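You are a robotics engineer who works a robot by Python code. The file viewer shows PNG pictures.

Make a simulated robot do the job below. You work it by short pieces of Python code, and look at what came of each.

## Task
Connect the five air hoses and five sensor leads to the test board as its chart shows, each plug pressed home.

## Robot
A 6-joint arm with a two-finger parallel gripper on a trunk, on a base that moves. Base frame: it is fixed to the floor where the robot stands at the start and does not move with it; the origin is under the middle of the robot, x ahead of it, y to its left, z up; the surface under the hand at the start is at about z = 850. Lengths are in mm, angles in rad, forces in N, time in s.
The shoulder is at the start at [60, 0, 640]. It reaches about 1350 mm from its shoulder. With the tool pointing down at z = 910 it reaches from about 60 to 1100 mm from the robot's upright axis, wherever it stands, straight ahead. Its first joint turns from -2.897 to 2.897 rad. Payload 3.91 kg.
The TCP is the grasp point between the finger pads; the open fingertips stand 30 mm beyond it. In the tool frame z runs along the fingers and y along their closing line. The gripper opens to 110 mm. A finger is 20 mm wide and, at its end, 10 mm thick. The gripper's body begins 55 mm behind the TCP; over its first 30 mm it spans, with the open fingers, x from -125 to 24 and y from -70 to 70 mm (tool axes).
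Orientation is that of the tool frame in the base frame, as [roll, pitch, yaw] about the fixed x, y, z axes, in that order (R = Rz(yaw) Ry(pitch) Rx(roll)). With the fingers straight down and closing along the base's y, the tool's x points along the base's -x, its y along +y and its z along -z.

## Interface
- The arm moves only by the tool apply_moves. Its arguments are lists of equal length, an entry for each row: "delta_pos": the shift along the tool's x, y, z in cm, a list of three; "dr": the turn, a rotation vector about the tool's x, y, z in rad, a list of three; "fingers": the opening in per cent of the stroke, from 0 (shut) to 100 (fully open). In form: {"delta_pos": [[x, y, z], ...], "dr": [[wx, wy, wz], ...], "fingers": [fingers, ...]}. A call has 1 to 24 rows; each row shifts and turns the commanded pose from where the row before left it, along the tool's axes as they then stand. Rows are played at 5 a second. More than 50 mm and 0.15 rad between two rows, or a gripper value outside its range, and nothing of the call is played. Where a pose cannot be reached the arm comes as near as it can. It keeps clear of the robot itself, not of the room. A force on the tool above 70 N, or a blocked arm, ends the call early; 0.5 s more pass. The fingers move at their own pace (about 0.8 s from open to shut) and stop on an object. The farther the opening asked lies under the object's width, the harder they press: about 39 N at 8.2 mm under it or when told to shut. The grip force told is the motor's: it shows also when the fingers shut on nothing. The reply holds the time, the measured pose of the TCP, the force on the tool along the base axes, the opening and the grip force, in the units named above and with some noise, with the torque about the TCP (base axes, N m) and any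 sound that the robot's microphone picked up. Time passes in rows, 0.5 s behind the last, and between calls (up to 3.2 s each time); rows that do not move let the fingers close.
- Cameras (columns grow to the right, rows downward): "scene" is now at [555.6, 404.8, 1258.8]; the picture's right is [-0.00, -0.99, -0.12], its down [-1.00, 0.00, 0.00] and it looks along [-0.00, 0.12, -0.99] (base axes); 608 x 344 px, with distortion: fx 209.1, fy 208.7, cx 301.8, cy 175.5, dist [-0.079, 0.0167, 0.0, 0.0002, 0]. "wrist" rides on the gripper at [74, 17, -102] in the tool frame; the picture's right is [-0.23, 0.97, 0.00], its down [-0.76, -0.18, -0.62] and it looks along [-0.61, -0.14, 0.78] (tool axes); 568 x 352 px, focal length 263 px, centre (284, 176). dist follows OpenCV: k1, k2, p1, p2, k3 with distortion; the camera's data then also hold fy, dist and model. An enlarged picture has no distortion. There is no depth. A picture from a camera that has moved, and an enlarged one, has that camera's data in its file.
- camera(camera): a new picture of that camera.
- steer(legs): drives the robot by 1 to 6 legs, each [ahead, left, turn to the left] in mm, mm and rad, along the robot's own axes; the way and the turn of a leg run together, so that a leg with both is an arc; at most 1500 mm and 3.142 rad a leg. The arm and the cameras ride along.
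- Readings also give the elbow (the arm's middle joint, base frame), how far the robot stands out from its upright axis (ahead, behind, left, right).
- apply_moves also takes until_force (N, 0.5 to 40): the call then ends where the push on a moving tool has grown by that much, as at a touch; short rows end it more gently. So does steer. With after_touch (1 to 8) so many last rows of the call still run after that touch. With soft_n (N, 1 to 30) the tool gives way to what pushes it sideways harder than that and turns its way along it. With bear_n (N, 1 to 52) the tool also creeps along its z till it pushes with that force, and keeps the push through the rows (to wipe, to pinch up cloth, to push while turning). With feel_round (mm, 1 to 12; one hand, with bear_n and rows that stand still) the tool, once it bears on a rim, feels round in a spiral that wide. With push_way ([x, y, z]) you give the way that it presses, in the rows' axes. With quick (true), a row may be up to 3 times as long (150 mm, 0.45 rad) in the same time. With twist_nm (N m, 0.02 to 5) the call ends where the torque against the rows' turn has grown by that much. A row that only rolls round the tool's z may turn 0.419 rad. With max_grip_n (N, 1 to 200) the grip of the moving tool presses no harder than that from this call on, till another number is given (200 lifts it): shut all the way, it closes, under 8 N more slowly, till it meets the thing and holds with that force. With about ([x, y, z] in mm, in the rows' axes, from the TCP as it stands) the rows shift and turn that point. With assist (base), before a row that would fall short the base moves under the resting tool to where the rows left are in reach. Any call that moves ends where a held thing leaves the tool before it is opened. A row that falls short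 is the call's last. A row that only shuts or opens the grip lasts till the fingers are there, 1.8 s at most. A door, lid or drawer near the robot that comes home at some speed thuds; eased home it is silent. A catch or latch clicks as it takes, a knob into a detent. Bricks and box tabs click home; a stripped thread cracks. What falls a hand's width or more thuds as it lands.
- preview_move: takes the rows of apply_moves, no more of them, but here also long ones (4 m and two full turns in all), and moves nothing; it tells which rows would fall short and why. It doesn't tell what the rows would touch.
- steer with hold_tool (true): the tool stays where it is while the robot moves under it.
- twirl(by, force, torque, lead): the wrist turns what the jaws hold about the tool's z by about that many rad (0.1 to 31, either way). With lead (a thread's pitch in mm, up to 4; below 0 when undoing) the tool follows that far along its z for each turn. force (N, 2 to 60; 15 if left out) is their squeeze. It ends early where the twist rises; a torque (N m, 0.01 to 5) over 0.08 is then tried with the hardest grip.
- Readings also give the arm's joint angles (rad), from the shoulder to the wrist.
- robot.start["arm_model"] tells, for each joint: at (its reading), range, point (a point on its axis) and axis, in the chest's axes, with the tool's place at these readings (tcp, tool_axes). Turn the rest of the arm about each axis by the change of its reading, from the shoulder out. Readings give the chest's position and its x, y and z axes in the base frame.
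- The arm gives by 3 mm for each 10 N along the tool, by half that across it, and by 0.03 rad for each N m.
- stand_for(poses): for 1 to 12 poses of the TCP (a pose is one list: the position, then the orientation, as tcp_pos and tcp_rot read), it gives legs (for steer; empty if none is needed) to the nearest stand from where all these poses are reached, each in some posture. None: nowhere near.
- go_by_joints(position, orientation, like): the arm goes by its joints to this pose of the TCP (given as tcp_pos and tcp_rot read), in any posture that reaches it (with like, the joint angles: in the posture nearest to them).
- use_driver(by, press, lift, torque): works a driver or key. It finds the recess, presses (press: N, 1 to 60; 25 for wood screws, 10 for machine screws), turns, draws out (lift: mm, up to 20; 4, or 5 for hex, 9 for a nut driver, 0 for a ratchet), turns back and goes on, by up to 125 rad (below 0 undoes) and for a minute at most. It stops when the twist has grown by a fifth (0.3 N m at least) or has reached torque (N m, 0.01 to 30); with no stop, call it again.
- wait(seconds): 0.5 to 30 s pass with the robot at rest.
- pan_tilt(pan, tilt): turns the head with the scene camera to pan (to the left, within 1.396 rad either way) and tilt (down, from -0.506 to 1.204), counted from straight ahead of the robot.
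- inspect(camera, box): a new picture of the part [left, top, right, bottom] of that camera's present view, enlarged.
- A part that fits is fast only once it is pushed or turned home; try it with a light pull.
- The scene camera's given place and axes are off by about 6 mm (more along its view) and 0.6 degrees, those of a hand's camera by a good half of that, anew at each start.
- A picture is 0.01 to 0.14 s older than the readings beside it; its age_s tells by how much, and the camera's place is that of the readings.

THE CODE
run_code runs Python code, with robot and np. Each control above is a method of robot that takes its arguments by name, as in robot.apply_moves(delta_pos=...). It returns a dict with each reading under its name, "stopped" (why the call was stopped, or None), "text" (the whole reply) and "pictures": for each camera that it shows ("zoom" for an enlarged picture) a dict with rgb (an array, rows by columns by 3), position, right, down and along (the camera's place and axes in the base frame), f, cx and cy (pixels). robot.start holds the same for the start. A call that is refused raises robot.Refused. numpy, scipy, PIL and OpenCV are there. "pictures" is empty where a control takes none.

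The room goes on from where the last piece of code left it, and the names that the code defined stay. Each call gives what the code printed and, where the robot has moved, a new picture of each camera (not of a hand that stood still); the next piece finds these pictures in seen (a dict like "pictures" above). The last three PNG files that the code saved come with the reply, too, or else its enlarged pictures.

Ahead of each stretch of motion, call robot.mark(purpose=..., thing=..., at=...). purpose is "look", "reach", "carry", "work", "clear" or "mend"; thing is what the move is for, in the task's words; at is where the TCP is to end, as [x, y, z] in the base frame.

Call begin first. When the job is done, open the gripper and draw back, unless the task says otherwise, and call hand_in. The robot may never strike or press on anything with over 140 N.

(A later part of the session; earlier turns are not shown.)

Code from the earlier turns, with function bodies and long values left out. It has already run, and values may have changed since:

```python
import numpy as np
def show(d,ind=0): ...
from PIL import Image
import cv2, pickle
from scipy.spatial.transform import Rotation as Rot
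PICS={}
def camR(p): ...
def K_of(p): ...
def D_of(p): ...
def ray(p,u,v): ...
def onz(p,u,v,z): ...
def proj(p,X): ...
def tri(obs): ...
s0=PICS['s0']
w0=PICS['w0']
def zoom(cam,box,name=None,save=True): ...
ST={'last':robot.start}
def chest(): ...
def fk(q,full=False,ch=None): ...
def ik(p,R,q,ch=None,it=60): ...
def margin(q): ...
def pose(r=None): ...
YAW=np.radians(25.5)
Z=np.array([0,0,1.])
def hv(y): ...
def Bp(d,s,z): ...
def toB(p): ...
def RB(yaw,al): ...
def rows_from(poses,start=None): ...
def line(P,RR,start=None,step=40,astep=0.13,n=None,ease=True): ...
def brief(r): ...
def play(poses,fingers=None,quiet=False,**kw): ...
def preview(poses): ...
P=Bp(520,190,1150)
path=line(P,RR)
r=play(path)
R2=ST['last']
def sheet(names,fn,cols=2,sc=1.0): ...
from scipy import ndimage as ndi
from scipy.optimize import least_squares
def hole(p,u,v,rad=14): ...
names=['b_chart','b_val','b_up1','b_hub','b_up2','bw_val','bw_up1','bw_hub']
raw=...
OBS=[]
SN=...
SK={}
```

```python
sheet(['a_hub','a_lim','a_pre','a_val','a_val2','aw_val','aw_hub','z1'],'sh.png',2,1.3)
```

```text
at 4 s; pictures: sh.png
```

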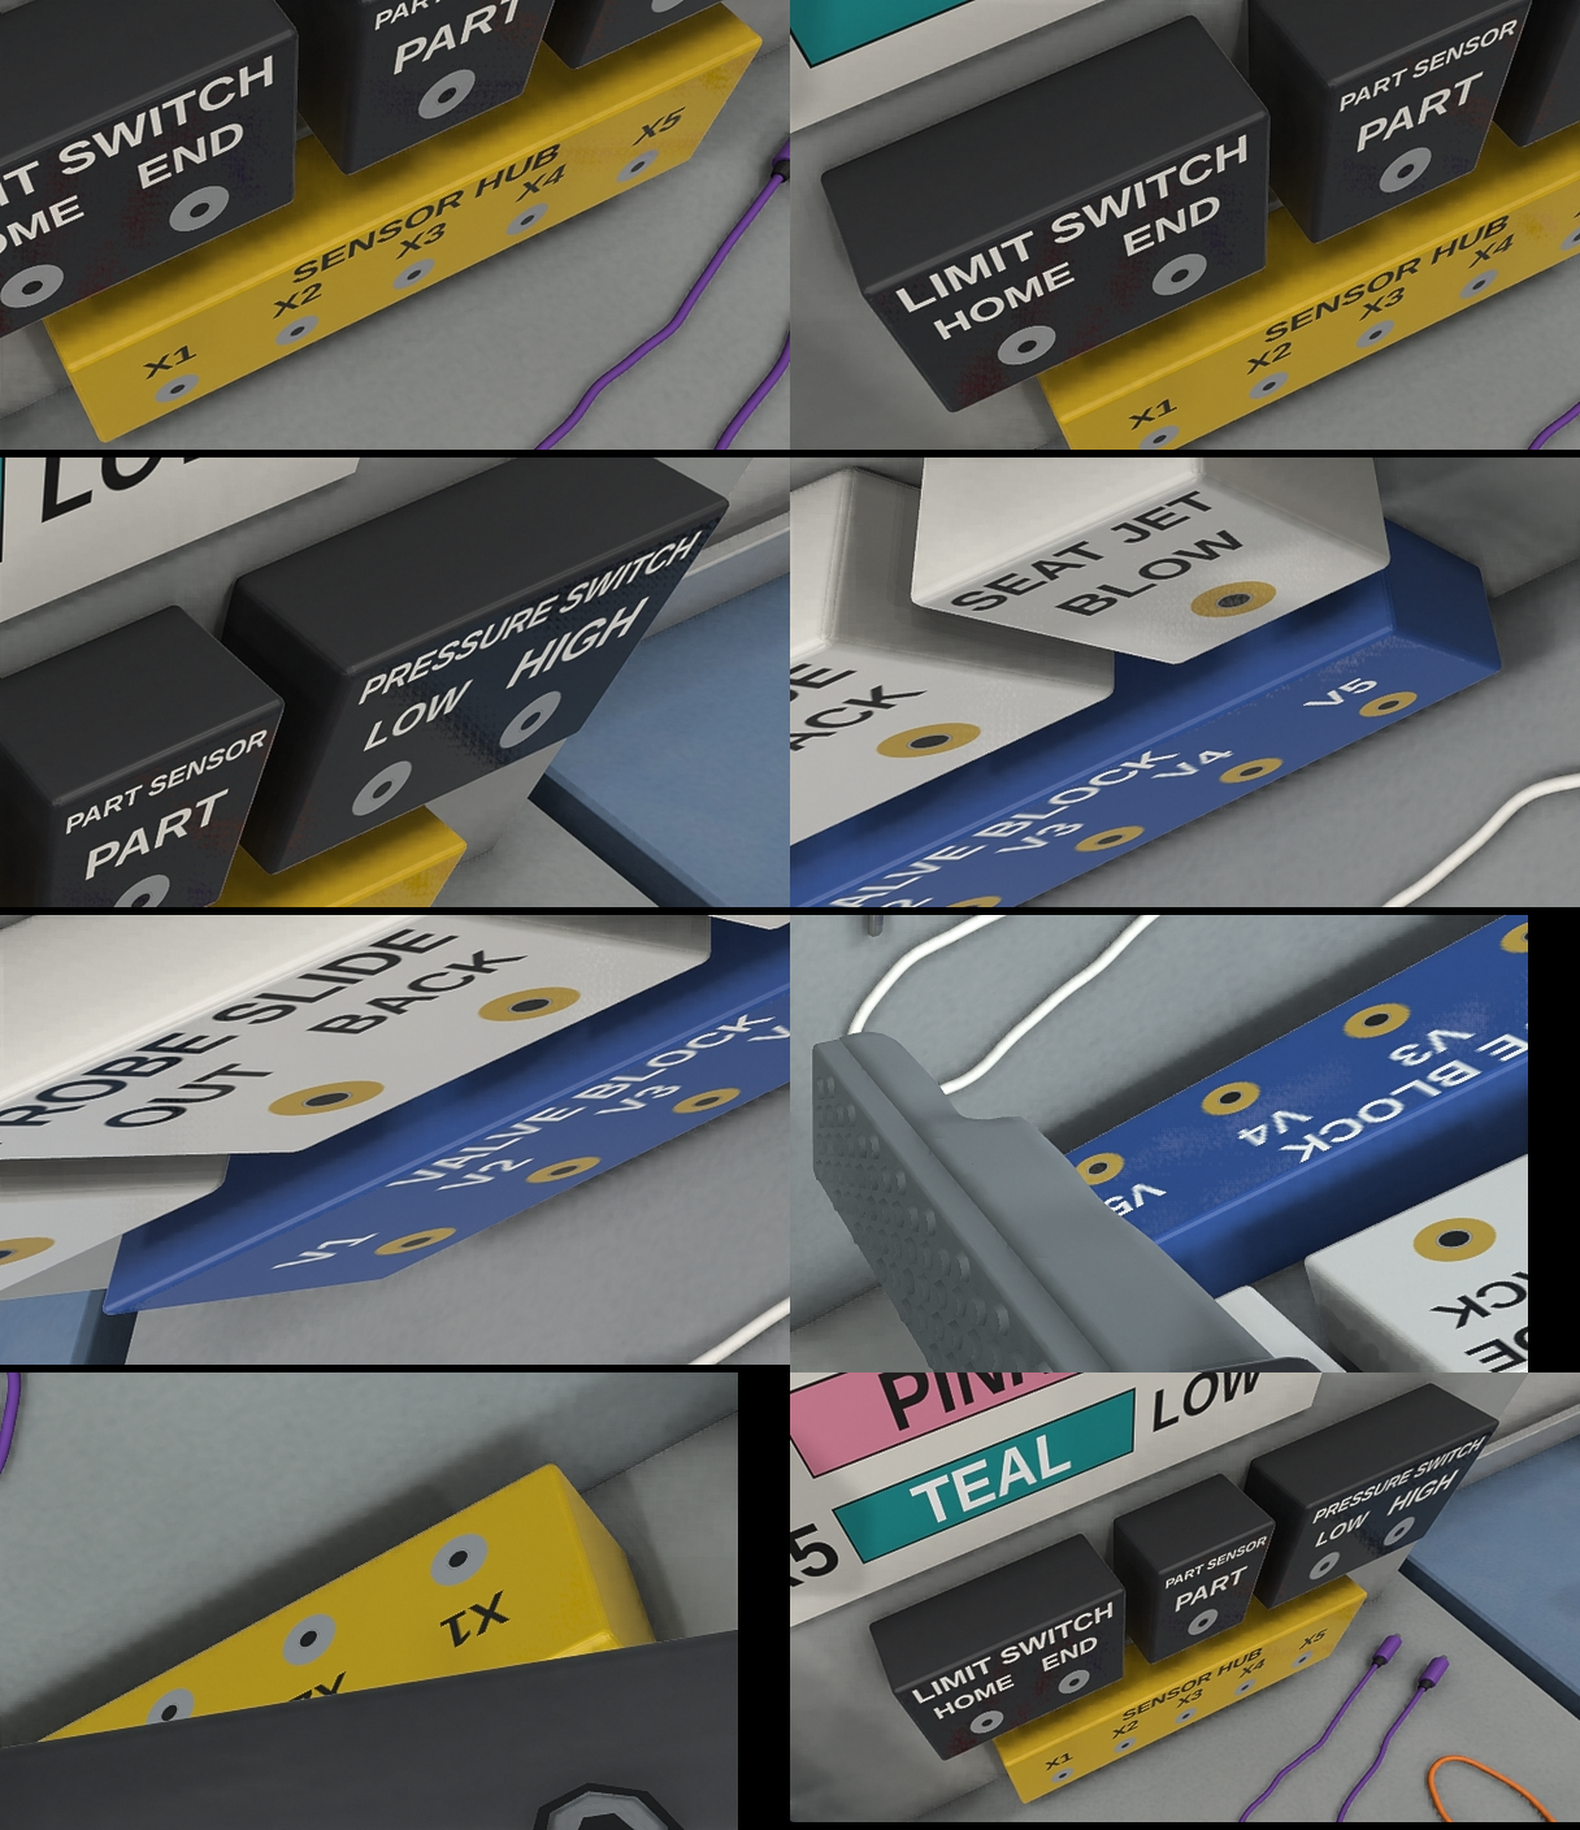

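```python
names=['a_hub','a_lim','a_pre','a_val','a_val2','aw_val','aw_hub','z1']
raw={'a_hub':dict(X1=(177,388),X2=(297,330),X3=(414,274),X4=(527,219),X5=(637,166),HOME=(32,287),END=(199,209),PART=(447,95)),
'a_pre':dict(LOW=(382,788),HIGH=(530,719)),
'a_val':dict(BLOW=(1234,601),BACK=(928,741),V5=(1388,705),V4=(1251,771),V3=(1109,839)),
'a_val2':dict(OUT=(326,1099),V1=(414,1242),V2=(563,1171)),
'aw_val':dict(V4=(1230,1098),V3=(1377,1020),BACK=(1454,1239),V5=(1098,1168)),
'aw_hub':dict(X1=(458,1559),X2=(308,1639),X3=(169,1713))}
for n,d in raw.items():
    k=names.index(n)
    for s,(u,v) in d.items():
        u=u/1.3-(k%2)*608;v=v/1.3-(k//2)*352
        h=hole(PICS[n],u,v,20)
        if h is None or np.hypot(h[0]-u,h[1]-v)>2.5: print('manual',n,s,h,u,v);h=(u-.1,v-.1)
        OBS.append((n,'wrist' if n[1]=='w' else 'scene',s,h[0],h[1]))
STAND={n:('A' if n[0]=='a' else 'B') for n in set(o[0] for o in OBS)}
CAL={'scene':np.zeros(6),'wrist':np.zeros(6)}
def corr(p,e,extra=None):
    q=dict(p);R=camR(p);q['position']=np.array(p['position'])+R@e[:3];R2=R@Rot.from_rotvec(e[3:]).as_matrix()
    if extra is not None:
        c,x=extra;dR=Rot.from_rotvec(x[3:]).as_matrix();q['position']=c+dR@(q['position']-c)+x[:3];R2=dR@R2
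    q['right'],q['down'],q['along']=R2.T;return q
def camof(p): return 'scene' if p['rgb'].shape[1]==608 else 'wrist'
def C(p): return corr(p,CAL[camof(p)])
STP={'A':pose(robot.start)[0],'B':pose(R2)[0]}
def sockets(x):
    yaw,d,zl,zu=x[:4];return {s:hv(yaw)*d+hv(yaw+np.pi/2)*x[4+i]+Z*(zl if i<10 else zu) for i,s in enumerate(SN)}
BX=np.r_[YAW,865,912,1030,[522,467,412,357,302,70,15,-40,-95,-150,560,505,417,362,275,103,48,-35,-120,-176]]
def bundle(extra=None,verbose=True):
    global BX,SK
    sts=sorted(set(STAND[o[0]] for o in OBS));byp={}
    for o in OBS: byp.setdefault(o[0],[]).append(o)
    def res(x):
        S=sockets(x[:24]);cal={'scene':x[24:30],'wrist':x[30:36]};out=[]
        for n,os in byp.items():
            k=sts.index(STAND[n]);p=corr(PICS[n],cal[os[0][1]],(STP[STAND[n]],x[36+6*k:42+6*k]))
            X=np.array([S[o[2]] for o in os]);c=(X-p['position'])@camR(p)
            uv=c[:,:2]/c[:,2:]*p['f']+[p['cx'],p['cy']]
            sig=np.hypot(0.5,0.12*p['f']/c[:,2:])
            out.append(((uv-np.array([o[3:5] for o in os]))/sig).ravel())
        out.append(x[24:30]/np.array([3.5,3.5,7,.007,.007,.007]));out.append(x[30:36]/np.array([2,2,4,.004,.004,.004]))
        out.append((x[36:].reshape(-1,6)/np.array([.4,.4,.4,.0015,.0015,.0015])).ravel())
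        if extra: out.append(extra(x))
        return np.concatenate(out)
    x0=np.r_[BX,CAL['scene'],CAL['wrist'],np.zeros(6*len(sts))]
    sol=least_squares(res,x0,x_scale='jac',loss='soft_l1',f_scale=2);x=sol.x
    sd=np.sqrt(np.diag(np.linalg.inv(sol.jac.T@sol.jac)))
    BX=x[:24];CAL['scene']=x[24:30];CAL['wrist']=x[30:36];SK=sockets(BX)
    if verbose:
        np.set_printoptions(suppress=True,linewidth=160)
        print('rms',np.sqrt(np.mean(sol.fun**2)).round(2),'max',np.abs(sol.fun).max().round(1),'yaw',np.degrees(x[0]).round(2),np.degrees(sd[0]).round(2),'d,zl,zu',x[1:4].round(1),sd[1:4].round(1))
        print('s',x[4:24].round(1),sd[4].round(1))
        print('scene',x[24:30].round(4),sd[24:30].round(4));print('wrist',x[30:36].round(4),sd[30:36].round(4))
        print(dict(zip(sts,x[36:].reshape(-1,6).round(4).tolist())))
    return sol
sol=bundle()
```

```text
manual aw_hub X3 None 130.0 261.6923076923076
rms 1.71 max 10.8 yaw 25.21 0.15 d,zl,zu [ 865.6  915.3 1033.3] [3.2 3.1 1.9]
s [ 525.3  470.7  416.4  361.6  306.7   74.3   18.7  -36.9  -93.1 -149.   560.9  506.5  419.8  365.6  280.   110.2   54.7  -31.8 -118.8 -175. ] 5.3
scene [-2.8552  2.6497  7.1658  0.0089 -0.0009 -0.007 ] [1.8232 2.0429 1.3843 0.0017 0.002  0.0019]
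wrist [-0.1465  3.0544  3.4533 -0.0015 -0.0007 -0.002 ] [1.6389 1.533  2.5263 0.0023 0.0024 0.0016]
{'A': [0.1246, -0.4263, 0.1178, -0.0004, -0.0008, -0.0006], 'B': [-0.1246, 0.4263, -0.1178, -0.001, 0.0, 0.0009]}
at 4 s; pictures: none, as the robot has not moved
```

```python
byp={}
for o in OBS: byp.setdefault(o[0],[]).append(o)
x=sol.x
for n,os in byp.items():
    k=['A','B'].index(STAND[n]);p=corr(PICS[n],CAL[os[0][1]],(STP[STAND[n]],x[36+6*k:42+6*k]))
    print(n,PICS[n]['f'],PICS[n].get('fy'),[(o[2],(proj(p,SK[o[2]])[0]-o[3:5]).round(1).tolist()) for o in os])
# free points
for s in SN:
    o=[(C(PICS[n]),u,v) for n,c,ss,u,v in OBS if ss==s]
    X,e=tri(o);print(s,toB(X).round(1),e)
```

```text
b_val 783.3 None [('V1', [0.5, 0.6]), ('V2', [0.6, 0.7]), ('V3', [0.0, 0.5]), ('V4', [0.2, 0.5]), ('V5', [0.4, 0.3]), ('SHUT', [1.1, -0.6]), ('OUT', [1.3, -0.4]), ('BACK', [0.2, -0.3]), ('BLOW', [0.7, -0.2])]
b_up1 588.8 None [('OPEN', [0.7, -0.7]), ('SHUT', [0.8, -0.6]), ('OUT', [1.1, -0.4]), ('BACK', [0.0, -0.4]), ('BLOW', [0.5, -0.2])]
b_hub 563.1 None [('X1', [-0.1, -0.2]), ('X2', [-0.3, -0.3]), ('X3', [-0.5, -0.4]), ('X4', [0.0, -0.5]), ('X5', [-0.1, -0.8]), ('HOME', [0.5, 0.1]), ('END', [0.4, 0.2]), ('PART', [0.2, 0.5]), ('LOW', [0.1, 0.6])]
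b_up2 457.3 None [('HOME', [0.6, 0.2]), ('END', [0.5, 0.2]), ('PART', [0.3, 0.3]), ('LOW', [0.3, 0.5]), ('HIGH', [0.1, 0.7])]
bw_val 786.0 None [('V5', [0.8, -0.4]), ('V4', [0.8, -0.7]), ('V3', [0.9, -0.8]), ('V2', [0.2, -0.8]), ('V1', [0.2, -0.8]), ('OUT', [1.2, -0.0]), ('SHUT', [1.0, -0.1])]
bw_up1 622.2 None [('BLOW', [1.3, -0.1]), ('OUT', [0.9, 0.1]), ('SHUT', [0.7, 0.2]), ('OPEN', [0.7, 0.3])]
bw_hub 771.2 None [('X5', [-0.1, 0.9]), ('X4', [-0.0, 0.8]), ('X3', [0.5, 0.7]), ('X2', [0.6, 0.3]), ('X1', [0.8, 0.3]), ('HOME', [0.9, -0.2]), ('END', [0.6, -0.1]), ('HIGH', [-0.6, -0.2])]
a_hub 732.4 None [('X1', [-0.9, 0.0]), ('X2', [-0.8, -0.1]), ('X3', [-0.6, -0.1]), ('X4', [-0.3, -0.2]), ('X5', [-0.1, -0.2]), ('HOME', [-0.3, -0.1]), ('END', [-0.3, 0.2]), ('PART', [-0.2, 0.4])]
a_pre 758.1 None [('LOW', [-0.2, 0.4]), ('HIGH', [-0.3, 0.6])]
a_val 717.3 None [('BLOW', [-0.5, -0.2]), ('BACK', [-1.6, -0.1]), ('V5', [-0.8, 0.2]), ('V4', [-0.6, 0.1]), ('V3', [-0.6, 0.0])]
a_val2 702.8 None [('OUT', [-0.4, -0.7]), ('V1', [-0.2, -0.3]), ('V2', [-0.1, 0.1])]
aw_val 771.2 None [('V4', [-4.6, 0.1]), ('V3', [-5.9, 0.2]), ('BACK', [-5.1, -1.4]), ('V5', [-3.6, 0.1])]
aw_hub 1357.6 None [('X1', [-2.2, 0.2]), ('X2', [-1.7, 0.5]), ('X3', [-1.6, 0.8])]
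V1 [867.1 519.3 917.4] [0.5, 0.3, 0.3]
V2 [867.  465.  917.3] [0.4, 0.3, 0.2]
V3 [867.3 411.9 916.7] [0.8, 1.3, 0.7, 2.4]
V4 [867.  357.2 916.6] [0.7, 1.3, 0.6, 2.2]
V5 [866.8 302.5 916.3] [0.6, 1.3, 0.5, 2.1]
X1 [865.6  70.2 915.5] [0.7, 1.1, 0.2, 1.5]
X2 [865.2  14.7 915.5] [0.9, 1.0, 0.3, 1.4]
X3 [865.1 -41.  915. ] [1.0, 0.9, 0.4, 1.4]
X4 [864.8 -97.4 914.9] [0.5, 0.3, 0.7]
X5 [ 864.6 -153.5  914.6] [0.6, 0.2, 0.8]
OPEN [ 867.9  555.2 1034.1] [0.3, 0.3]
SHUT [ 867.5  500.8 1034.2] [0.4, 0.3, 0.4, 0.4]
OUT [ 866.6  414.2 1034.4] [0.5, 0.5, 0.6, 0.7, 0.3]
BACK [ 867.1  361.1 1034.1] [0.7, 0.7, 0.7, 1.8]
BLOW [ 865.9  274.8 1034.4] [0.3, 0.3, 1.0, 0.5]
HOME [ 865.4  105.8 1034.1] [0.1, 0.2, 0.9, 0.8]
END [ 865.3   50.3 1033.8] [0.2, 0.2, 0.8, 0.9]
PART [ 863.8  -34.9 1035.2] [0.4, 0.4, 0.8]
LOW [ 864.1 -122.3 1034.4] [0.5, 0.4, 0.9]
HIGH [ 864.7 -179.5 1033.3] [0.7, 0.2, 0.8]
at 4 s; pictures: none, as the robot has not moved
```

```python
YAW=BX[0]
def ortho(p,d0,d1,s0_,s1_,z=858,res=1.0,grid=50):
    dd=np.arange(d1,d0,-res);ss=np.arange(s1_,s0_,-res);S,D=np.meshgrid(ss,dd)
    X=D[...,None]*hv(YAW)+S[...,None]*hv(YAW+np.pi/2)+Z*z
    Xf=X.reshape(-1,3);c=(Xf-np.array(p['position']))@camR(p);xn=c[:,0]/c[:,2];yn=c[:,1]/c[:,2];k=D_of(p);r2=xn**2+yn**2
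    g=1+k[0]*r2+k[1]*r2**2+k[4]*r2**3
    xd=xn*g+2*k[2]*xn*yn+k[3]*(r2+2*xn**2);yd=yn*g+k[2]*(r2+2*yn**2)+2*k[3]*xn*yn
    K=K_of(p);u=xd*K[0,0]+K[0,2];v=yd*K[1,1]+K[1,2];u[c[:,2]<=1]=-9
    im=cv2.remap(p['rgb'],u.reshape(S.shape).astype('f'),v.reshape(S.shape).astype('f'),cv2.INTER_CUBIC)
    if grid:
        ov=im.copy()
        for s in np.arange(np.ceil(s0_/grid)*grid,s1_,grid):
            x=int(round((s1_-s)/res));cv2.line(ov,(x,0),(x,im.shape[0]),(0,255,255),1)
        for d in np.arange(np.ceil(d0/grid)*grid,d1,grid):
            y=int(round((d1-d)/res));cv2.line(ov,(0,y),(im.shape[1],y),(0,255,255),1)
        im=cv2.addWeighted(im,.75,ov,.25,0)
        for s in np.arange(np.ceil(s0_/grid)*grid,s1_,grid): cv2.putText(im,str(int(s)),(int((s1_-s)/res)+2,12),0,.42,(255,255,0),1,cv2.LINE_AA)
        for d in np.arange(np.ceil(d0/grid)*grid,d1,grid): cv2.putText(im,str(int(d)),(2,int((d1-d)/res)-2),0,.42,(255,255,0),1,cv2.LINE_AA)
    return im
im=ortho(C(s0),330,960,-400,800,res=0.75)
for s in SN[:10]:
    b=toB(SK[s]);cv2.circle(im,(int((800-b[1])/.75),int((960-b[0])/.75)),4,(255,0,0),-1);cv2.putText(im,s,(int((800-b[1])/.75)-10,int((960-b[0])/.75)+20),0,.5,(255,0,0),2)
Image.fromarray(im).save('top.png')
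PL={'blue1':((419,983),(455,942)),'blue2':((462,1034),(494,988)),'black1':((358,828),(410,836)),'black2':((356,880),(405,888)),
'white1':((403,635),(458,598)),'white2':((427,685),(483,649)),'yel1':((744,545),(744,637)),'yel2':((811,545),(814,638)),
'red1':((855,320),(944,340)),'red2':((839,383),(927,404)),'pink1':((878,562),(938,544)),'pink2':((917,614),(980,604)),
'green1':((1305,595),(1214,619)),'green2':((1319,631),(1226,662)),'teal1':((1140,811),(1078,799)),'teal2':((1146,855),(1082,846)),
'or1':((1666,613),(1632,553)),'or2':((1738,581),(1699,520)),'pur2':((1512,2),(1466,50))}
for k,(a,b) in PL.items():
    A=toB(onz(C(s0),a[0]/3-.33,a[1]/3-.33,858));Bq=toB(onz(C(s0),b[0]/3-.33,b[1]/3-.33,858))
    print(k,A[:2].round(),Bq[:2].round(),'dir',np.degrees(np.arctan2(*(A-Bq)[1::-1])).round(),'len',np.linalg.norm(A-Bq).round())
for n,a,b in [('ytip',(744,545),(1190,193)),('red',(855,320),(1074,433)),('green',(1319,631),(567,252)),('orange',(1666,613),(279,338))]:
    X,e=tri([(C(s0),a[0]/3-.33,a[1]/3-.33),(C(w0),b[0]/3-.33,b[1]/3-.33)]);print(n,toB(X).round(),e)
```

```text
blue1 [539. 665.] [558. 618.] dir 113.0 len 50.0
blue2 [492. 646.] [516. 602.] dir 119.0 len 51.0
black1 [666. 661.] [645. 618.] dir 64.0 len 48.0
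black2 [630. 682.] [610. 641.] dir 64.0 len 46.0
white1 [784. 555.] [789. 498.] dir 95.0 len 57.0
white2 [742. 551.] [747. 494.] dir 95.0 len 57.0
yel1 [732. 281.] [677. 307.] dir -25.0 len 61.0
yel2 [713. 239.] [658. 263.] dir -23.0 len 60.0
red1 [833. 152.] [795. 106.] dir 50.0 len 60.0
red2 [801. 179.] [763. 133.] dir 50.0 len 59.0
pink1 [685. 204.] [679. 164.] dir 82.0 len 40.0
pink2 [645. 195.] [634. 156.] dir 75.0 len 40.0
green1 [558. -24.] [568.  31.] dir -100.0 len 56.0
green2 [535. -23.] [541.  35.] dir -96.0 len 58.0
teal1 [477. 120.] [498. 152.] dir -124.0 len 38.0
teal2 [449. 128.] [470. 162.] dir -121.0 len 40.0
or1 [ 460. -213.] [ 500. -210.] dir -177.0 len 40.0
or2 [ 461. -256.] [ 503. -252.] dir -175.0 len 41.0
pur2 [ 834. -299.] [ 819. -262.] dir -69.0 len 40.0
ytip [732. 280. 861.] [0.1, 0.1]
red [833. 152. 859.] [0.2, 0.2]
green [536. -22. 862.] [0.1, 0.1]
orange [ 458. -216.  854.] [0.4, 0.4]
at 4 s; pictures: top.png
```

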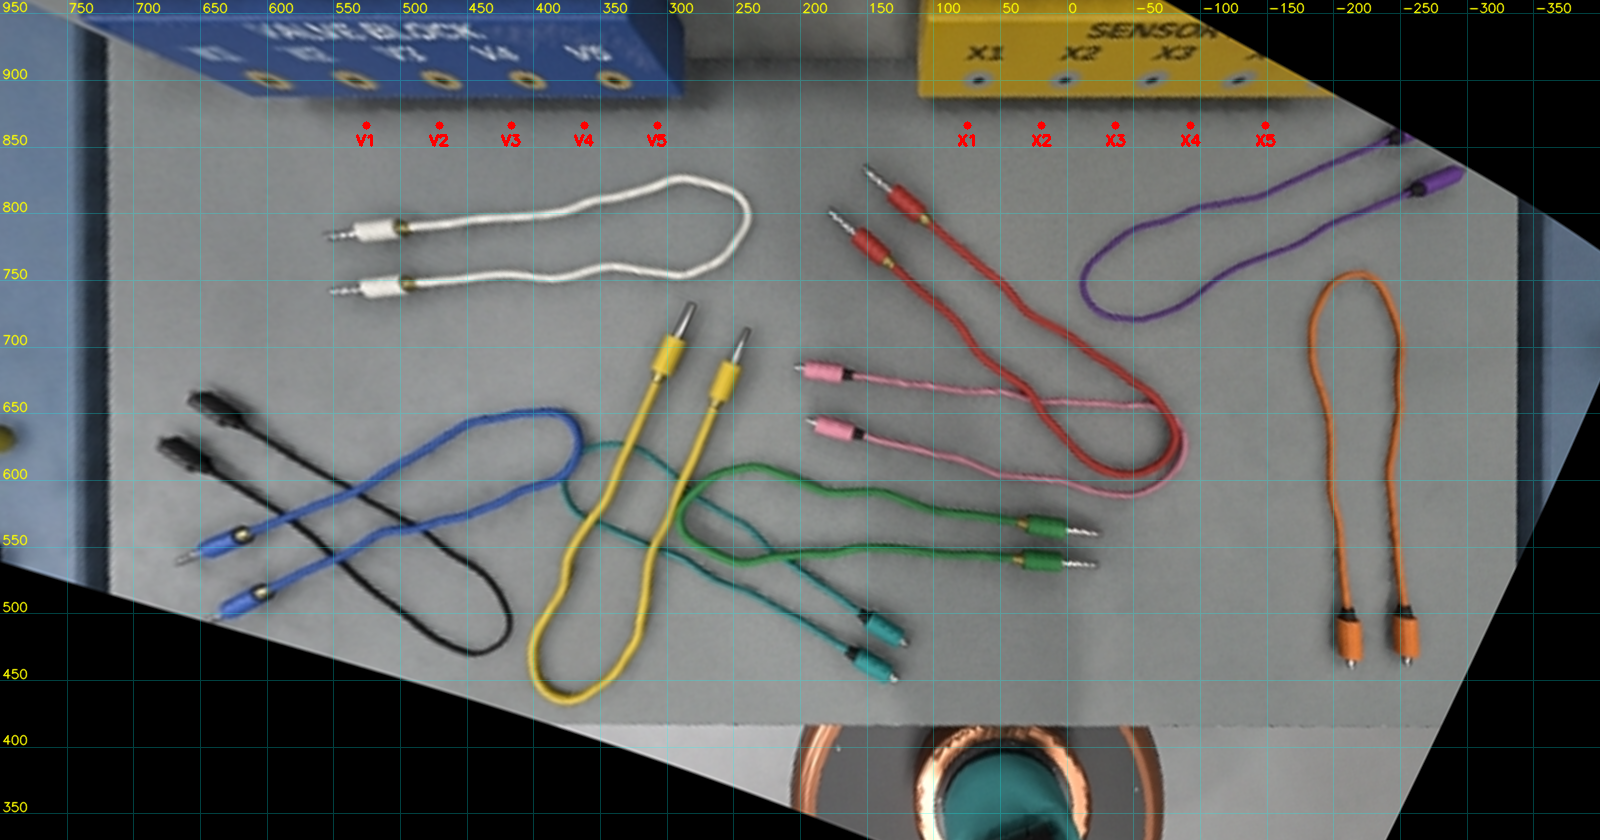

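```python
robot.mark(purpose="look", thing="the fingers and the plugs on the table", at=pose()[0].round(1).tolist())
r=robot.pan_tilt(pan=0.0, tilt=0.6); ST['last']=r
print(r['text'])
p=robot.camera(camera='scene')['pictures']['scene'];tp,R=pose(r)
print((R.T@(np.array(p['position'])-tp)).round(1),(R.T@camR(p)).T.round(4))
# width of the gripper body from the wrist picture
w=C(PICS['w2']);tp2,Rr=pose(R2)
for uv in [(17,322),(550,258),(491,183),(66,248),(0,345),(567,280),(76,272),(462,216),(380,95),(396,91),(380,128),(180,139),(193,163)]:
    o,d=ray(w,*uv);o=Rr.T@(o-tp2);d=Rr.T@d
    print(uv,[ (o+d*(x-o[0])/d[0]).round(1).tolist() for x in (24,15,10,-10)])
```

```text
time_s: 6.0
tcp_pos: [387.7, 393.3, 1151.6]
tcp_rot: [3.135, 0.782, -2.701]
ft_force: [-0.5, -0.5, 0.1]
moment: [0.0, 0.0, -0.02]
grip_width: 110.1
finger_force: 0.0
joint angles: [-1.037, -0.347, 0.0, 1.847, -0.482, 1.005, 0.721]
elbow: [-20.2, -136.6, 1213.3]
robot x, y, heading: [1.4, 1.8, -0.003]
stands out: [440.0, 305.0, 465.0, 305.0]
chest position: [61.5, -0.3, 638.6]
chest axes: [[1.0, 0.0, -0.0012], [0.0, 1.0, -0.0004], [0.0012, 0.0004, 1.0]]
head pan, tilt: [0.007, 0.541]
cut short: leg 1
[-57.1   1.4 -34.7] [[ 0.0017 -0.9999  0.007 ]
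 [ 0.8576 -0.0022 -0.5144]
 [ 0.5144  0.0069  0.8576]]
(17, 322) [[24.0, -54.0, -77.4], [15.0, -67.8, -72.6], [10.0, -75.5, -70.0], [-10.0, -106.1, -59.3]]
(550, 258) [[24.0, 50.0, -76.8], [15.0, 56.6, -71.9], [10.0, 60.2, -69.2], [-10.0, 74.9, -58.2]]
(491, 183) [[24.0, 51.5, -58.4], [15.0, 58.4, -49.9], [10.0, 62.2, -45.1], [-10.0, 77.6, -26.1]]
(66, 248) [[24.0, -56.4, -57.9], [15.0, -70.7, -49.2], [10.0, -78.6, -44.4], [-10.0, -110.4, -25.2]]
(0, 345) [[24.0, -53.9, -81.9], [15.0, -67.7, -78.0], [10.0, -75.4, -75.8], [-10.0, -106.0, -67.0]]
(567, 280) [[24.0, 49.6, -80.6], [15.0, 56.1, -76.4], [10.0, 59.8, -74.1], [-10.0, 74.3, -64.8]]
(76, 272) [[24.0, -47.0, -66.4], [15.0, -59.5, -59.5], [10.0, -66.4, -55.6], [-10.0, -94.0, -40.1]]
(462, 216) [[24.0, 41.9, -66.0], [15.0, 46.9, -59.0], [10.0, 49.7, -55.1], [-10.0, 60.9, -39.4]]
(380, 95) [[24.0, 43.0, -4.2], [15.0, 48.2, 15.0], [10.0, 51.1, 25.6], [-10.0, 62.7, 68.2]]
(396, 91) [[24.0, 49.0, -3.7], [15.0, 55.4, 15.6], [10.0, 59.0, 26.3], [-10.0, 73.2, 69.1]]
(380, 128) [[24.0, 36.6, -27.6], [15.0, 40.5, -13.0], [10.0, 42.7, -4.9], [-10.0, 51.5, 27.5]]
(180, 139) [[24.0, -39.8, -5.6], [15.0, -50.8, 13.3], [10.0, -56.9, 23.8], [-10.0, -81.4, 65.8]]
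(193, 163) [[24.0, -27.6, -26.7], [15.0, -36.2, -11.9], [10.0, -41.0, -3.7], [-10.0, -60.2, 29.1]]
at 6 s; pictures: scene, wrist
```

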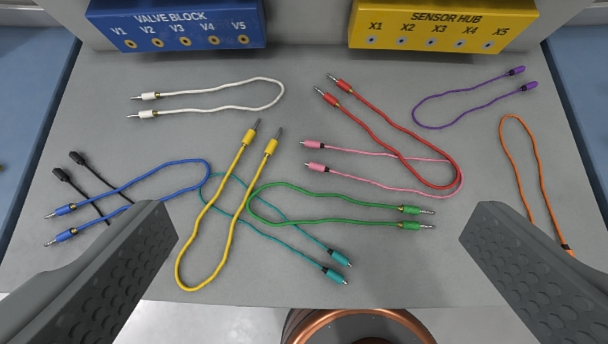

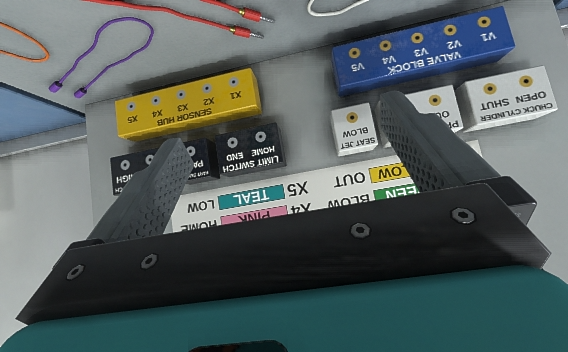

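```python
R3=ST['last'];STP['C']=pose(R3)[0]
PICS['s3']=robot.camera(camera='scene')['pictures']['scene']
for n,b in [('c_val',[115,0,265,70]),('c_hub',[355,0,505,70]),('c_fl',[95,185,215,275]),('c_fr',[430,185,550,275]),('c_wh',[115,75,185,130]),('c_ye',[225,110,295,165])]:
    zoom('scene',b,n,save=False)
for n,b in [('cw_fl',[130,125,230,190]),('cw_fr',[350,80,450,145])]: zoom('wrist',b,n,save=False)
sheet(['c_val','c_hub','c_fl','c_fr','c_wh','c_ye','cw_fl','cw_fr'],'sh.png',2,1.3)
```

```text
at 6 s; pictures: sh.png
```

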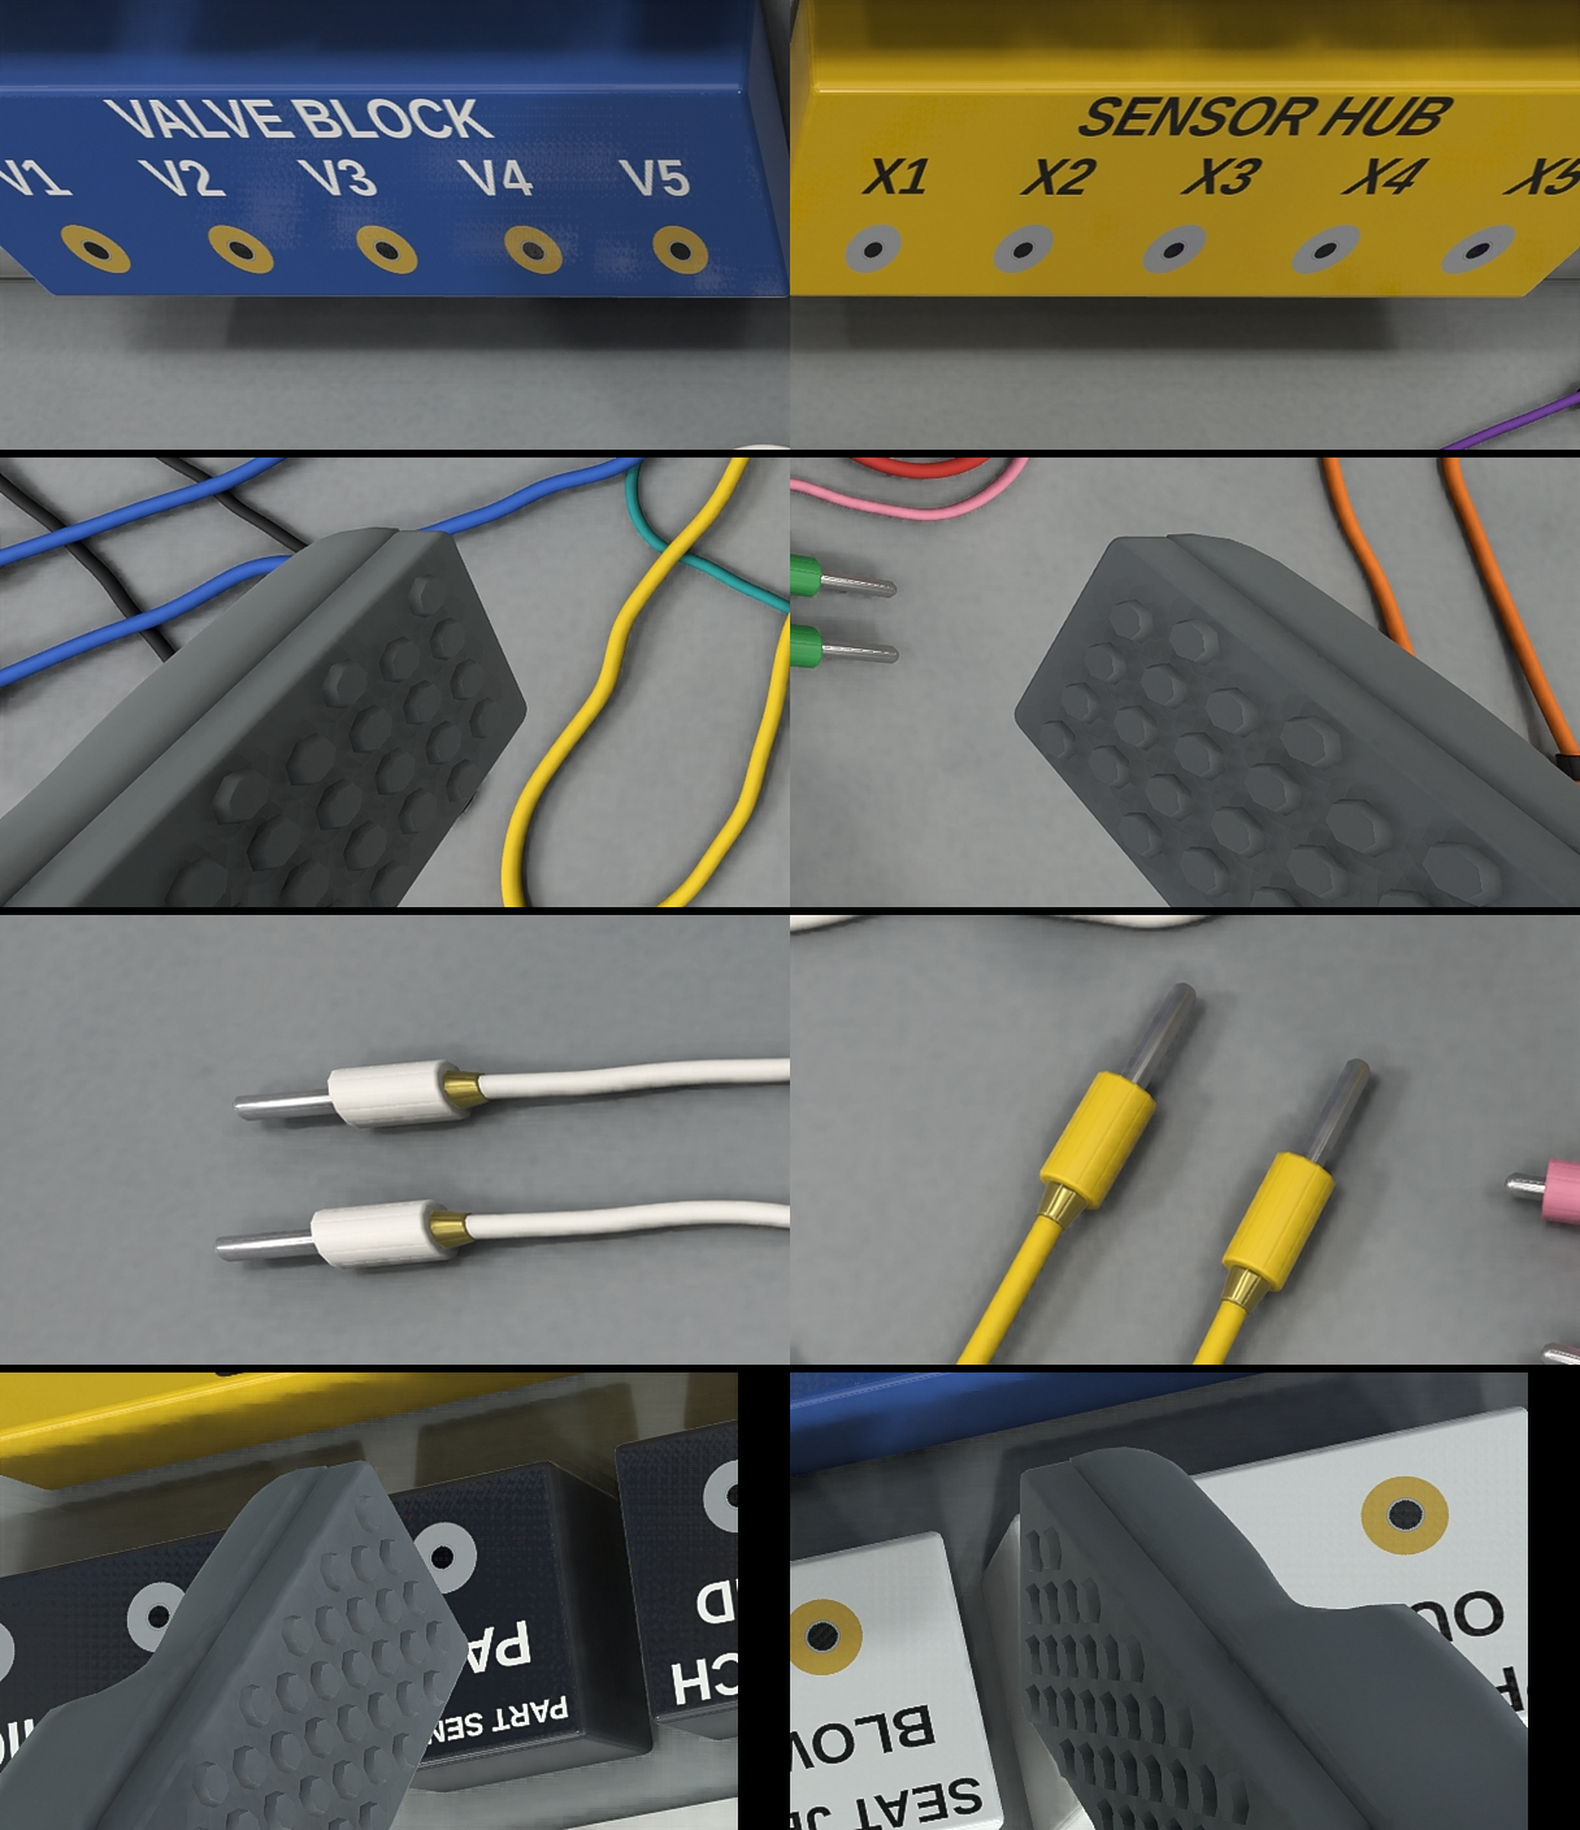

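```python
names=['c_val','c_hub','c_fl','c_fr','c_wh','c_ye','cw_fl','cw_fr']
def shpx(n,u,v,names,cols=2,sc=1.3):
    k=names.index(n);return (u+.5)/sc-.5-(k%cols)*608,(v+.5)/sc-.5-(k//cols)*352
raw={'c_val':dict(V1=(96,249),V2=(241,249),V3=(387,249),V4=(533,250),V5=(680,250)),'c_hub':dict(X1=(873,249),X2=(1023,249),X3=(1174,249),X4=(1325,249),X5=(1477,250)),
'cw_fl':dict(PART=(442,1556)),'cw_fr':dict(BLOW=(822,1635),OUT=(1405,1514))}
for n,d in raw.items():
    STAND[n]='C'
    for s,(u,v) in d.items():
        u,v=shpx(n,u,v,names);h=hole(PICS[n],u,v,20)
        if h is None or np.hypot(h[0]-u,h[1]-v)>2.5: print('manual',n,s,h,u,v);h=(u,v)
        OBS.append((n,'wrist' if n[1]=='w' else 'scene',s,h[0],h[1]))
FING=[(n,sx,sy)+shpx(n,u,v,names) for n,sx,sy,u,v in [('c_fl',-1,1,451,531),('c_fl',1,1,529,710),('c_fr',-1,-1,1113,537),('c_fr',1,-1,1013,714),('cw_fl',1,-1,364,1459),('cw_fl',-1,-1,468,1643),('cw_fr',1,1,1021,1472),('cw_fr',-1,1,1020,1712)]]
for nm,rr,c in [('A0',robot.start,PICS['w0']),('B',R2,PICS['w2']),('C',R3,PICS['cw_fl'])]:
    p,R=pose(rr);print(nm,(R.T@(np.array(c['position'])-p)).round(2),Rot.from_matrix(R.T@camR(c)).as_rotvec().round(4),c['position'],c['along'])
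for a,b in [('a_hub','aw_val'),('b_val','bw_val')]:
    print((camR(PICS[b]).T@(np.array(PICS[a]['position'])-PICS[b]['position'])).round(2),Rot.from_matrix(camR(PICS[b]).T@camR(PICS[a])).as_rotvec().round(4))
print(PICS['aw_val']['position'],PICS['aw_val']['along'])
def bundle2(fpri=1e-5,sp=(.4,.0015),cp=(1e-3,1e-6),verbose=True):
    sts=sorted(set(STAND[o[0]] for o in OBS));byp={}
    for o in OBS: byp.setdefault(o[0],[]).append(o)
    ns=len(sts);tp,TR=pose(R3)
    def res(x):
        S=sockets(x[:24]);cal={'scene':x[24:30],'wrist':x[30:36]};fs={'scene':1+x[36],'wrist':1+x[37]};out=[]
        for n,os in byp.items():
            k=sts.index(STAND[n]);cam=os[0][1];e=cal[cam]+(x[41+6*ns+6*k:47+6*ns+6*k] if cam=='scene' else 0)
            p=corr(PICS[n],e,(STP[STAND[n]],x[41+6*k:47+6*k]))
            X=np.array([S[o[2]] for o in os]);c=(X-p['position'])@camR(p)
            uv=c[:,:2]/c[:,2:]*p['f']*fs[cam]+[p['cx'],p['cy']]
            sig=np.hypot(0.4,0.08*p['f']/c[:,2:])
            out.append(((uv-np.array([o[3:5] for o in os]))/sig).ravel())
        for n,sx,sy,u,v in FING:
            cam=camof(PICS[n]);k=sts.index('C');p=corr(PICS[n],cal[cam]+(x[41+6*ns+6*k:47+6*ns+6*k] if cam=='scene' else 0));X=tp+TR@(x[38:41]*[sx,sy,1]);c=(X-p['position'])@camR(p)
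            out.append((c[:2]/c[2]*p['f']*fs[cam]+[p['cx'],p['cy']]-[u,v])/(0.5*p['f']/c[2]))
        out.append(x[24:30]/np.array([3.5,3.5,7,.007,.007,.007]));out.append(x[30:36]/np.array([2,2,4,.004,.004,.004]))
        out.append(x[36:38]/fpri);out.append((x[38:41]-[10,55,30])/[1.5,1,1.5])
        out.append((x[41:41+6*ns].reshape(-1,6)/np.repeat(sp,3)).ravel());out.append((x[41+6*ns:].reshape(-1,6)/np.repeat(cp,3)).ravel())
        return np.concatenate(out)
    x0=np.r_[BX,CAL['scene'],CAL['wrist'],0,0,10,55,30,np.zeros(12*ns)]
    sol=least_squares(res,x0,x_scale='jac',loss='soft_l1',f_scale=2,max_nfev=40);x=sol.x
    sd=np.sqrt(np.diag(np.linalg.inv(sol.jac.T@sol.jac)))
    print('cost',round(sol.cost,1),'max',np.abs(sol.fun).max().round(1),'yaw',np.degrees(x[0]).round(2),'d,zl,zu',x[1:4].round(1),sd[1:4].round(1),'f',x[36:38].round(4),'fing',x[38:41].round(1))
    print('s',x[4:24].round(1),sd[4].round(1))
    print('scene',x[24:30].round(4),sd[24:30].round(4));print('wrist',x[30:36].round(4),sd[30:36].round(4))
    print(x[41:].reshape(-1,6).round(4))
    return sol
sa=bundle2();sb=bundle2(fpri=.01);sc=bundle2(cp=(.3,.003));sd_=bundle2(sp=(2,.006))
```

```text
A0 [  74.69   17.78 -103.04] [-0.4782 -0.6006  1.7242] [ 371.   411.  1327.1] [ 0.6052 -0.1406 -0.7835]
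B [  74.27   17.51 -102.77] [-0.478  -0.6054  1.7221] [ 267.7  354.8 1172.4] [ 0.9473  0.2944 -0.1267]
C [  74.29   17.21 -102.29] [-0.4767 -0.6038  1.7243] [ 267.7  355.  1171.9] [ 0.9471  0.2939 -0.1283]
[ 42.65 147.39 174.32] [ 0.3454 -0.2834  2.9866]
[ 43.9  146.21 173.31] [ 0.347  -0.2859  2.9861]
[ 371.3  411.3 1326.8] [ 0.6045 -0.1414 -0.784 ]
cost 222.8 max 15.9 yaw 24.96 d,zl,zu [ 869.7  910.9 1030.7] [1.2 1.3 0.9] f [ 0. -0.] fing [ 9.4 55.1 28.3]
s [ 536.7  481.2  425.9  370.2  314.6   79.1   23.   -33.2  -89.7 -146.1  572.4  517.   428.9  373.7  286.9  115.3   59.2  -28.1 -115.6 -172.1] 1.6
scene [-4.4999  0.4289  9.0608  0.0082 -0.003   0.0013] [0.2447 0.3431 0.3145 0.0013 0.0007 0.0003]
wrist [ 3.2211  3.1885  2.4569  0.0011 -0.0003  0.0045] [0.3639 0.5164 0.3927 0.0017 0.0009 0.0007]
[[-0.0874 -0.5934  0.5352 -0.0039 -0.0005  0.0024]
 [ 0.203   0.0534 -0.4807 -0.0067 -0.0012 -0.0008]
 [-0.111   0.4989 -0.0328 -0.0048 -0.0016 -0.0007]
 [-0.0001  0.     -0.     -0.     -0.      0.    ]
 [ 0.0001 -0.      0.      0.      0.     -0.    ]
 [ 0.     -0.     -0.     -0.      0.      0.    ]]
cost 204.5 max 13.3 yaw 24.9 d,zl,zu [ 870.6  907.  1028.1] [1.3 1.6 1.1] f [ 0.0064 -0.0104] fing [ 9.4 54.7 27.5]
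s [ 540.6  484.6  428.8  372.8  316.7   79.6   23.1  -33.4  -90.3 -147.   576.   520.3  431.8  376.1  288.7  116.    59.7  -28.1 -116.1 -172.8] 1.8
scene [-4.7385  0.3596  7.5974  0.0042 -0.0027  0.0016] [0.2623 0.3682 0.7212 0.0014 0.0007 0.0004]
wrist [ 3.2926  3.4858  6.5762  0.006  -0.0007  0.0031] [0.3536 0.5664 1.7239 0.0019 0.001  0.0008]
[[ 0.4863 -0.4099  0.0995 -0.005  -0.0014  0.0015]
 [ 0.0488  0.0052 -0.2611 -0.0059 -0.0007 -0.0005]
 [-0.5701  0.4025  0.1522 -0.0037 -0.0016 -0.0005]
 [-0.0001  0.     -0.     -0.     -0.      0.    ]
 [ 0.0001 -0.      0.      0.      0.     -0.    ]
 [ 0.     -0.      0.      0.      0.      0.    ]]
cost 22.9 max 2.0 yaw 24.74 d,zl,zu [ 869.3  911.8 1031.6] [1.3 1.4 1. ] f [ 0. -0.] fing [ 9.6 55.6 28.4]
s [ 542.9  486.9  431.   375.1  319.2   83.5   27.6  -28.4  -84.4 -140.4  578.9  522.9  434.1  378.3  291.2  119.4   63.4  -23.6 -110.5 -166.5] 2.2
scene [-4.8776  0.1194  8.4101  0.0073 -0.0025  0.0008] [0.3583 0.4729 0.6935 0.0021 0.0023 0.0021]
wrist [ 3.4921  2.7989  1.7832 -0.0009 -0.0005  0.0007] [0.4249 0.5886 0.8365 0.0019 0.0019 0.0011]
[[ 0.0311 -0.1458  0.0172 -0.003   0.0002 -0.0028]
 [ 0.0567 -0.0509 -0.1391 -0.0009  0.0005  0.001 ]
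 [-0.0882  0.2002  0.1213  0.0007 -0.0005  0.0013]
 [-0.4667 -0.0256 -0.3327 -0.0003 -0.0043 -0.001 ]
 [ 0.2087  0.1289  0.5207  0.0017  0.0017 -0.0005]
 [ 0.146  -0.101  -0.0901 -0.0002  0.0014  0.0017]]
cost 199.2 max 14.6 yaw 25.07 d,zl,zu [ 871.4  911.4 1031. ] [2.4 2.7 2.1] f [ 0. -0.] fing [ 9.5 55.5 28.9]
s [ 533.8  478.5  423.3  367.8  312.2   76.5   20.2  -36.3  -93.1 -149.8  570.   514.8  426.9  371.8  285.   112.9   56.6  -31.1 -119.3 -176.3] 3.2
scene [-4.4833  0.0235  9.0454  0.0095 -0.0034  0.0016] [0.2487 0.5322 0.541  0.0023 0.0008 0.0004]
wrist [ 3.3062  2.5584  2.4011 -0.0009 -0.0006  0.0065] [0.3697 0.7377 0.7354 0.0023 0.0011 0.0009]
[[ 0.2351 -0.8129  1.2148 -0.0059 -0.0014  0.0036]
 [ 0.1088 -0.0016 -1.0255 -0.0086 -0.0044 -0.0013]
 [-0.3454  0.8147 -0.1691 -0.0072 -0.0038 -0.0017]
 [-0.0001  0.     -0.     -0.     -0.      0.    ]
 [ 0.0001 -0.      0.      0.      0.     -0.    ]
 [ 0.     -0.     -0.     -0.      0.      0.    ]]
at 6 s; pictures: none, as the robot has not moved
```

```python
x=sc.x;BX=x[:24].copy();YAW=BX[0];SK=sockets(BX);CAL['scene']=x[24:30].copy();CAL['wrist']=x[30:36].copy()
tp,TR=pose(R3)
def intool(p,tp,TR): return TR.T@(np.array(p['position'])-tp),TR.T@camR(p)
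WN=(np.array([74.4,17.5,-102.7]),Rot.from_rotvec([-0.4776,-0.6033,1.7235]).as_matrix())
EXT={'wrist':intool(C(PICS['cw_fl']),tp,TR),'scene':intool(corr(PICS['c_val'],x[24:30]+x[-6:]),tp,TR)}
print(EXT)
def handpose():
    r=ST['last'];p,R=pose(r);w=robot.camera(camera='wrist')['pictures']['wrist']
    R2_=camR(w);U,_,V=np.linalg.svd(R2_);Rw=U@V@WN[1].T;pw=np.array(w['position'])-Rw@WN[0]
    dw=Rot.from_matrix(R.T@Rw).as_rotvec()
    ST['T']=((p+pw)/2,R@Rot.from_rotvec(dw/2).as_matrix());ST['Tt']=r['time_s'];return ST['T']
def HT():
    if ST.get('Tt')!=ST['last']['time_s']: handpose()
    return ST['T']
def place(p,cam,T=None):
    T=T or HT();q=dict(p);q['T']=T;q['cam']=cam
    q['position']=T[0]+T[1]@EXT[cam][0];q['right'],q['down'],q['along']=(T[1]@EXT[cam][1]).T;return q
def full(cam): return place(robot.camera(camera=cam)['pictures'][cam],cam)
def zat(cam,X,half=40,name=None):
    f=full(cam);X=np.array(X,float);uv=proj(f,X)[0];dist=np.linalg.norm(X-f['position']);H,W=f['rgb'].shape[:2]
    hh=np.clip(half/dist*f['f'],H/12,H/2);hw=hh*W/H
    cx=np.clip(uv[0],hw,W-hw);cy=np.clip(uv[1],hh,H-hh)
    p=place(zoom(cam,[cx-hw,cy-hh,cx+hw,cy+hh]),cam)
    if name: PICS[name]=p
    return p
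# plug size from the enlarged yellow plugs
pc=place(PICS['c_ye'],'scene')
def gz(u,v,z=858): return onz(pc,*shpx('c_ye',u,v,names),z)
tip=gz(1188,984);fr=(gz(1104,1073)+gz(1154,1098))/2;re=(gz(1041,1180)+gz(1092,1207))/2;ta=gz(1049,1221)
print('pin',np.linalg.norm(tip-fr),'body',np.linalg.norm(fr-re),'cone',np.linalg.norm(ta-re),'dia',np.linalg.norm(gz(1074,1121)-gz(1126,1149)),'pind',np.linalg.norm(gz(1151,1029)-gz(1171,1040)),'hose',np.linalg.norm(gz(1012,1261)-gz(1031,1271)))
print(toB(tip))
for n,a,b in [('ytip',(1188,984),(1190,193))]:
    print(tri([(pc,*shpx('c_ye',*a,names)),(C(w0),b[0]/3-.33,b[1]/3-.33)]))
z3=C(PICS['z3']);print(tri([(pc,*shpx('c_ye',1188,984,names)),(z3,466,178)]),tri([(pc,*shpx('c_ye',1360,1060,names)),(z3,360,203)]))
f=full('scene');Image.fromarray(ortho(f,380,900,-380,780,res=0.75)).save('top.png')
```

```text
{'wrist': (array([  70.28253894,   19.85584735, -102.63512923]), array([[-0.22916992, -0.76105925, -0.60688026],
       [ 0.97334272, -0.17839625, -0.14385718],
       [ 0.00122263, -0.62371668,  0.7815613 ]])), 'scene': (array([-52.82249178,   6.19252423, -27.64844704]), array([[ 0.0044398 ,  0.86119041,  0.50829164],
       [-0.99992555,  0.00037827,  0.00798087],
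       [ 0.00670355, -0.50826561,  0.86118814]]))}
pin 28.587016365768005 body 29.41022087965918 cone 7.492403235078809 dia 14.177787004649025 pind 5.574858096624614 hose 5.044150832034133
[734.76958248 287.06174291 858.        ]
(array([550.54312454, 574.33863782, 845.82284008]), [1.8, 1.8])
(array([553.83546822, 576.50687891, 840.39135663]), [0.7, 0.7]) (array([555.39387722, 530.3300614 , 836.49398099]), [0.5, 0.5])
at 6 s; pictures: top.png
```

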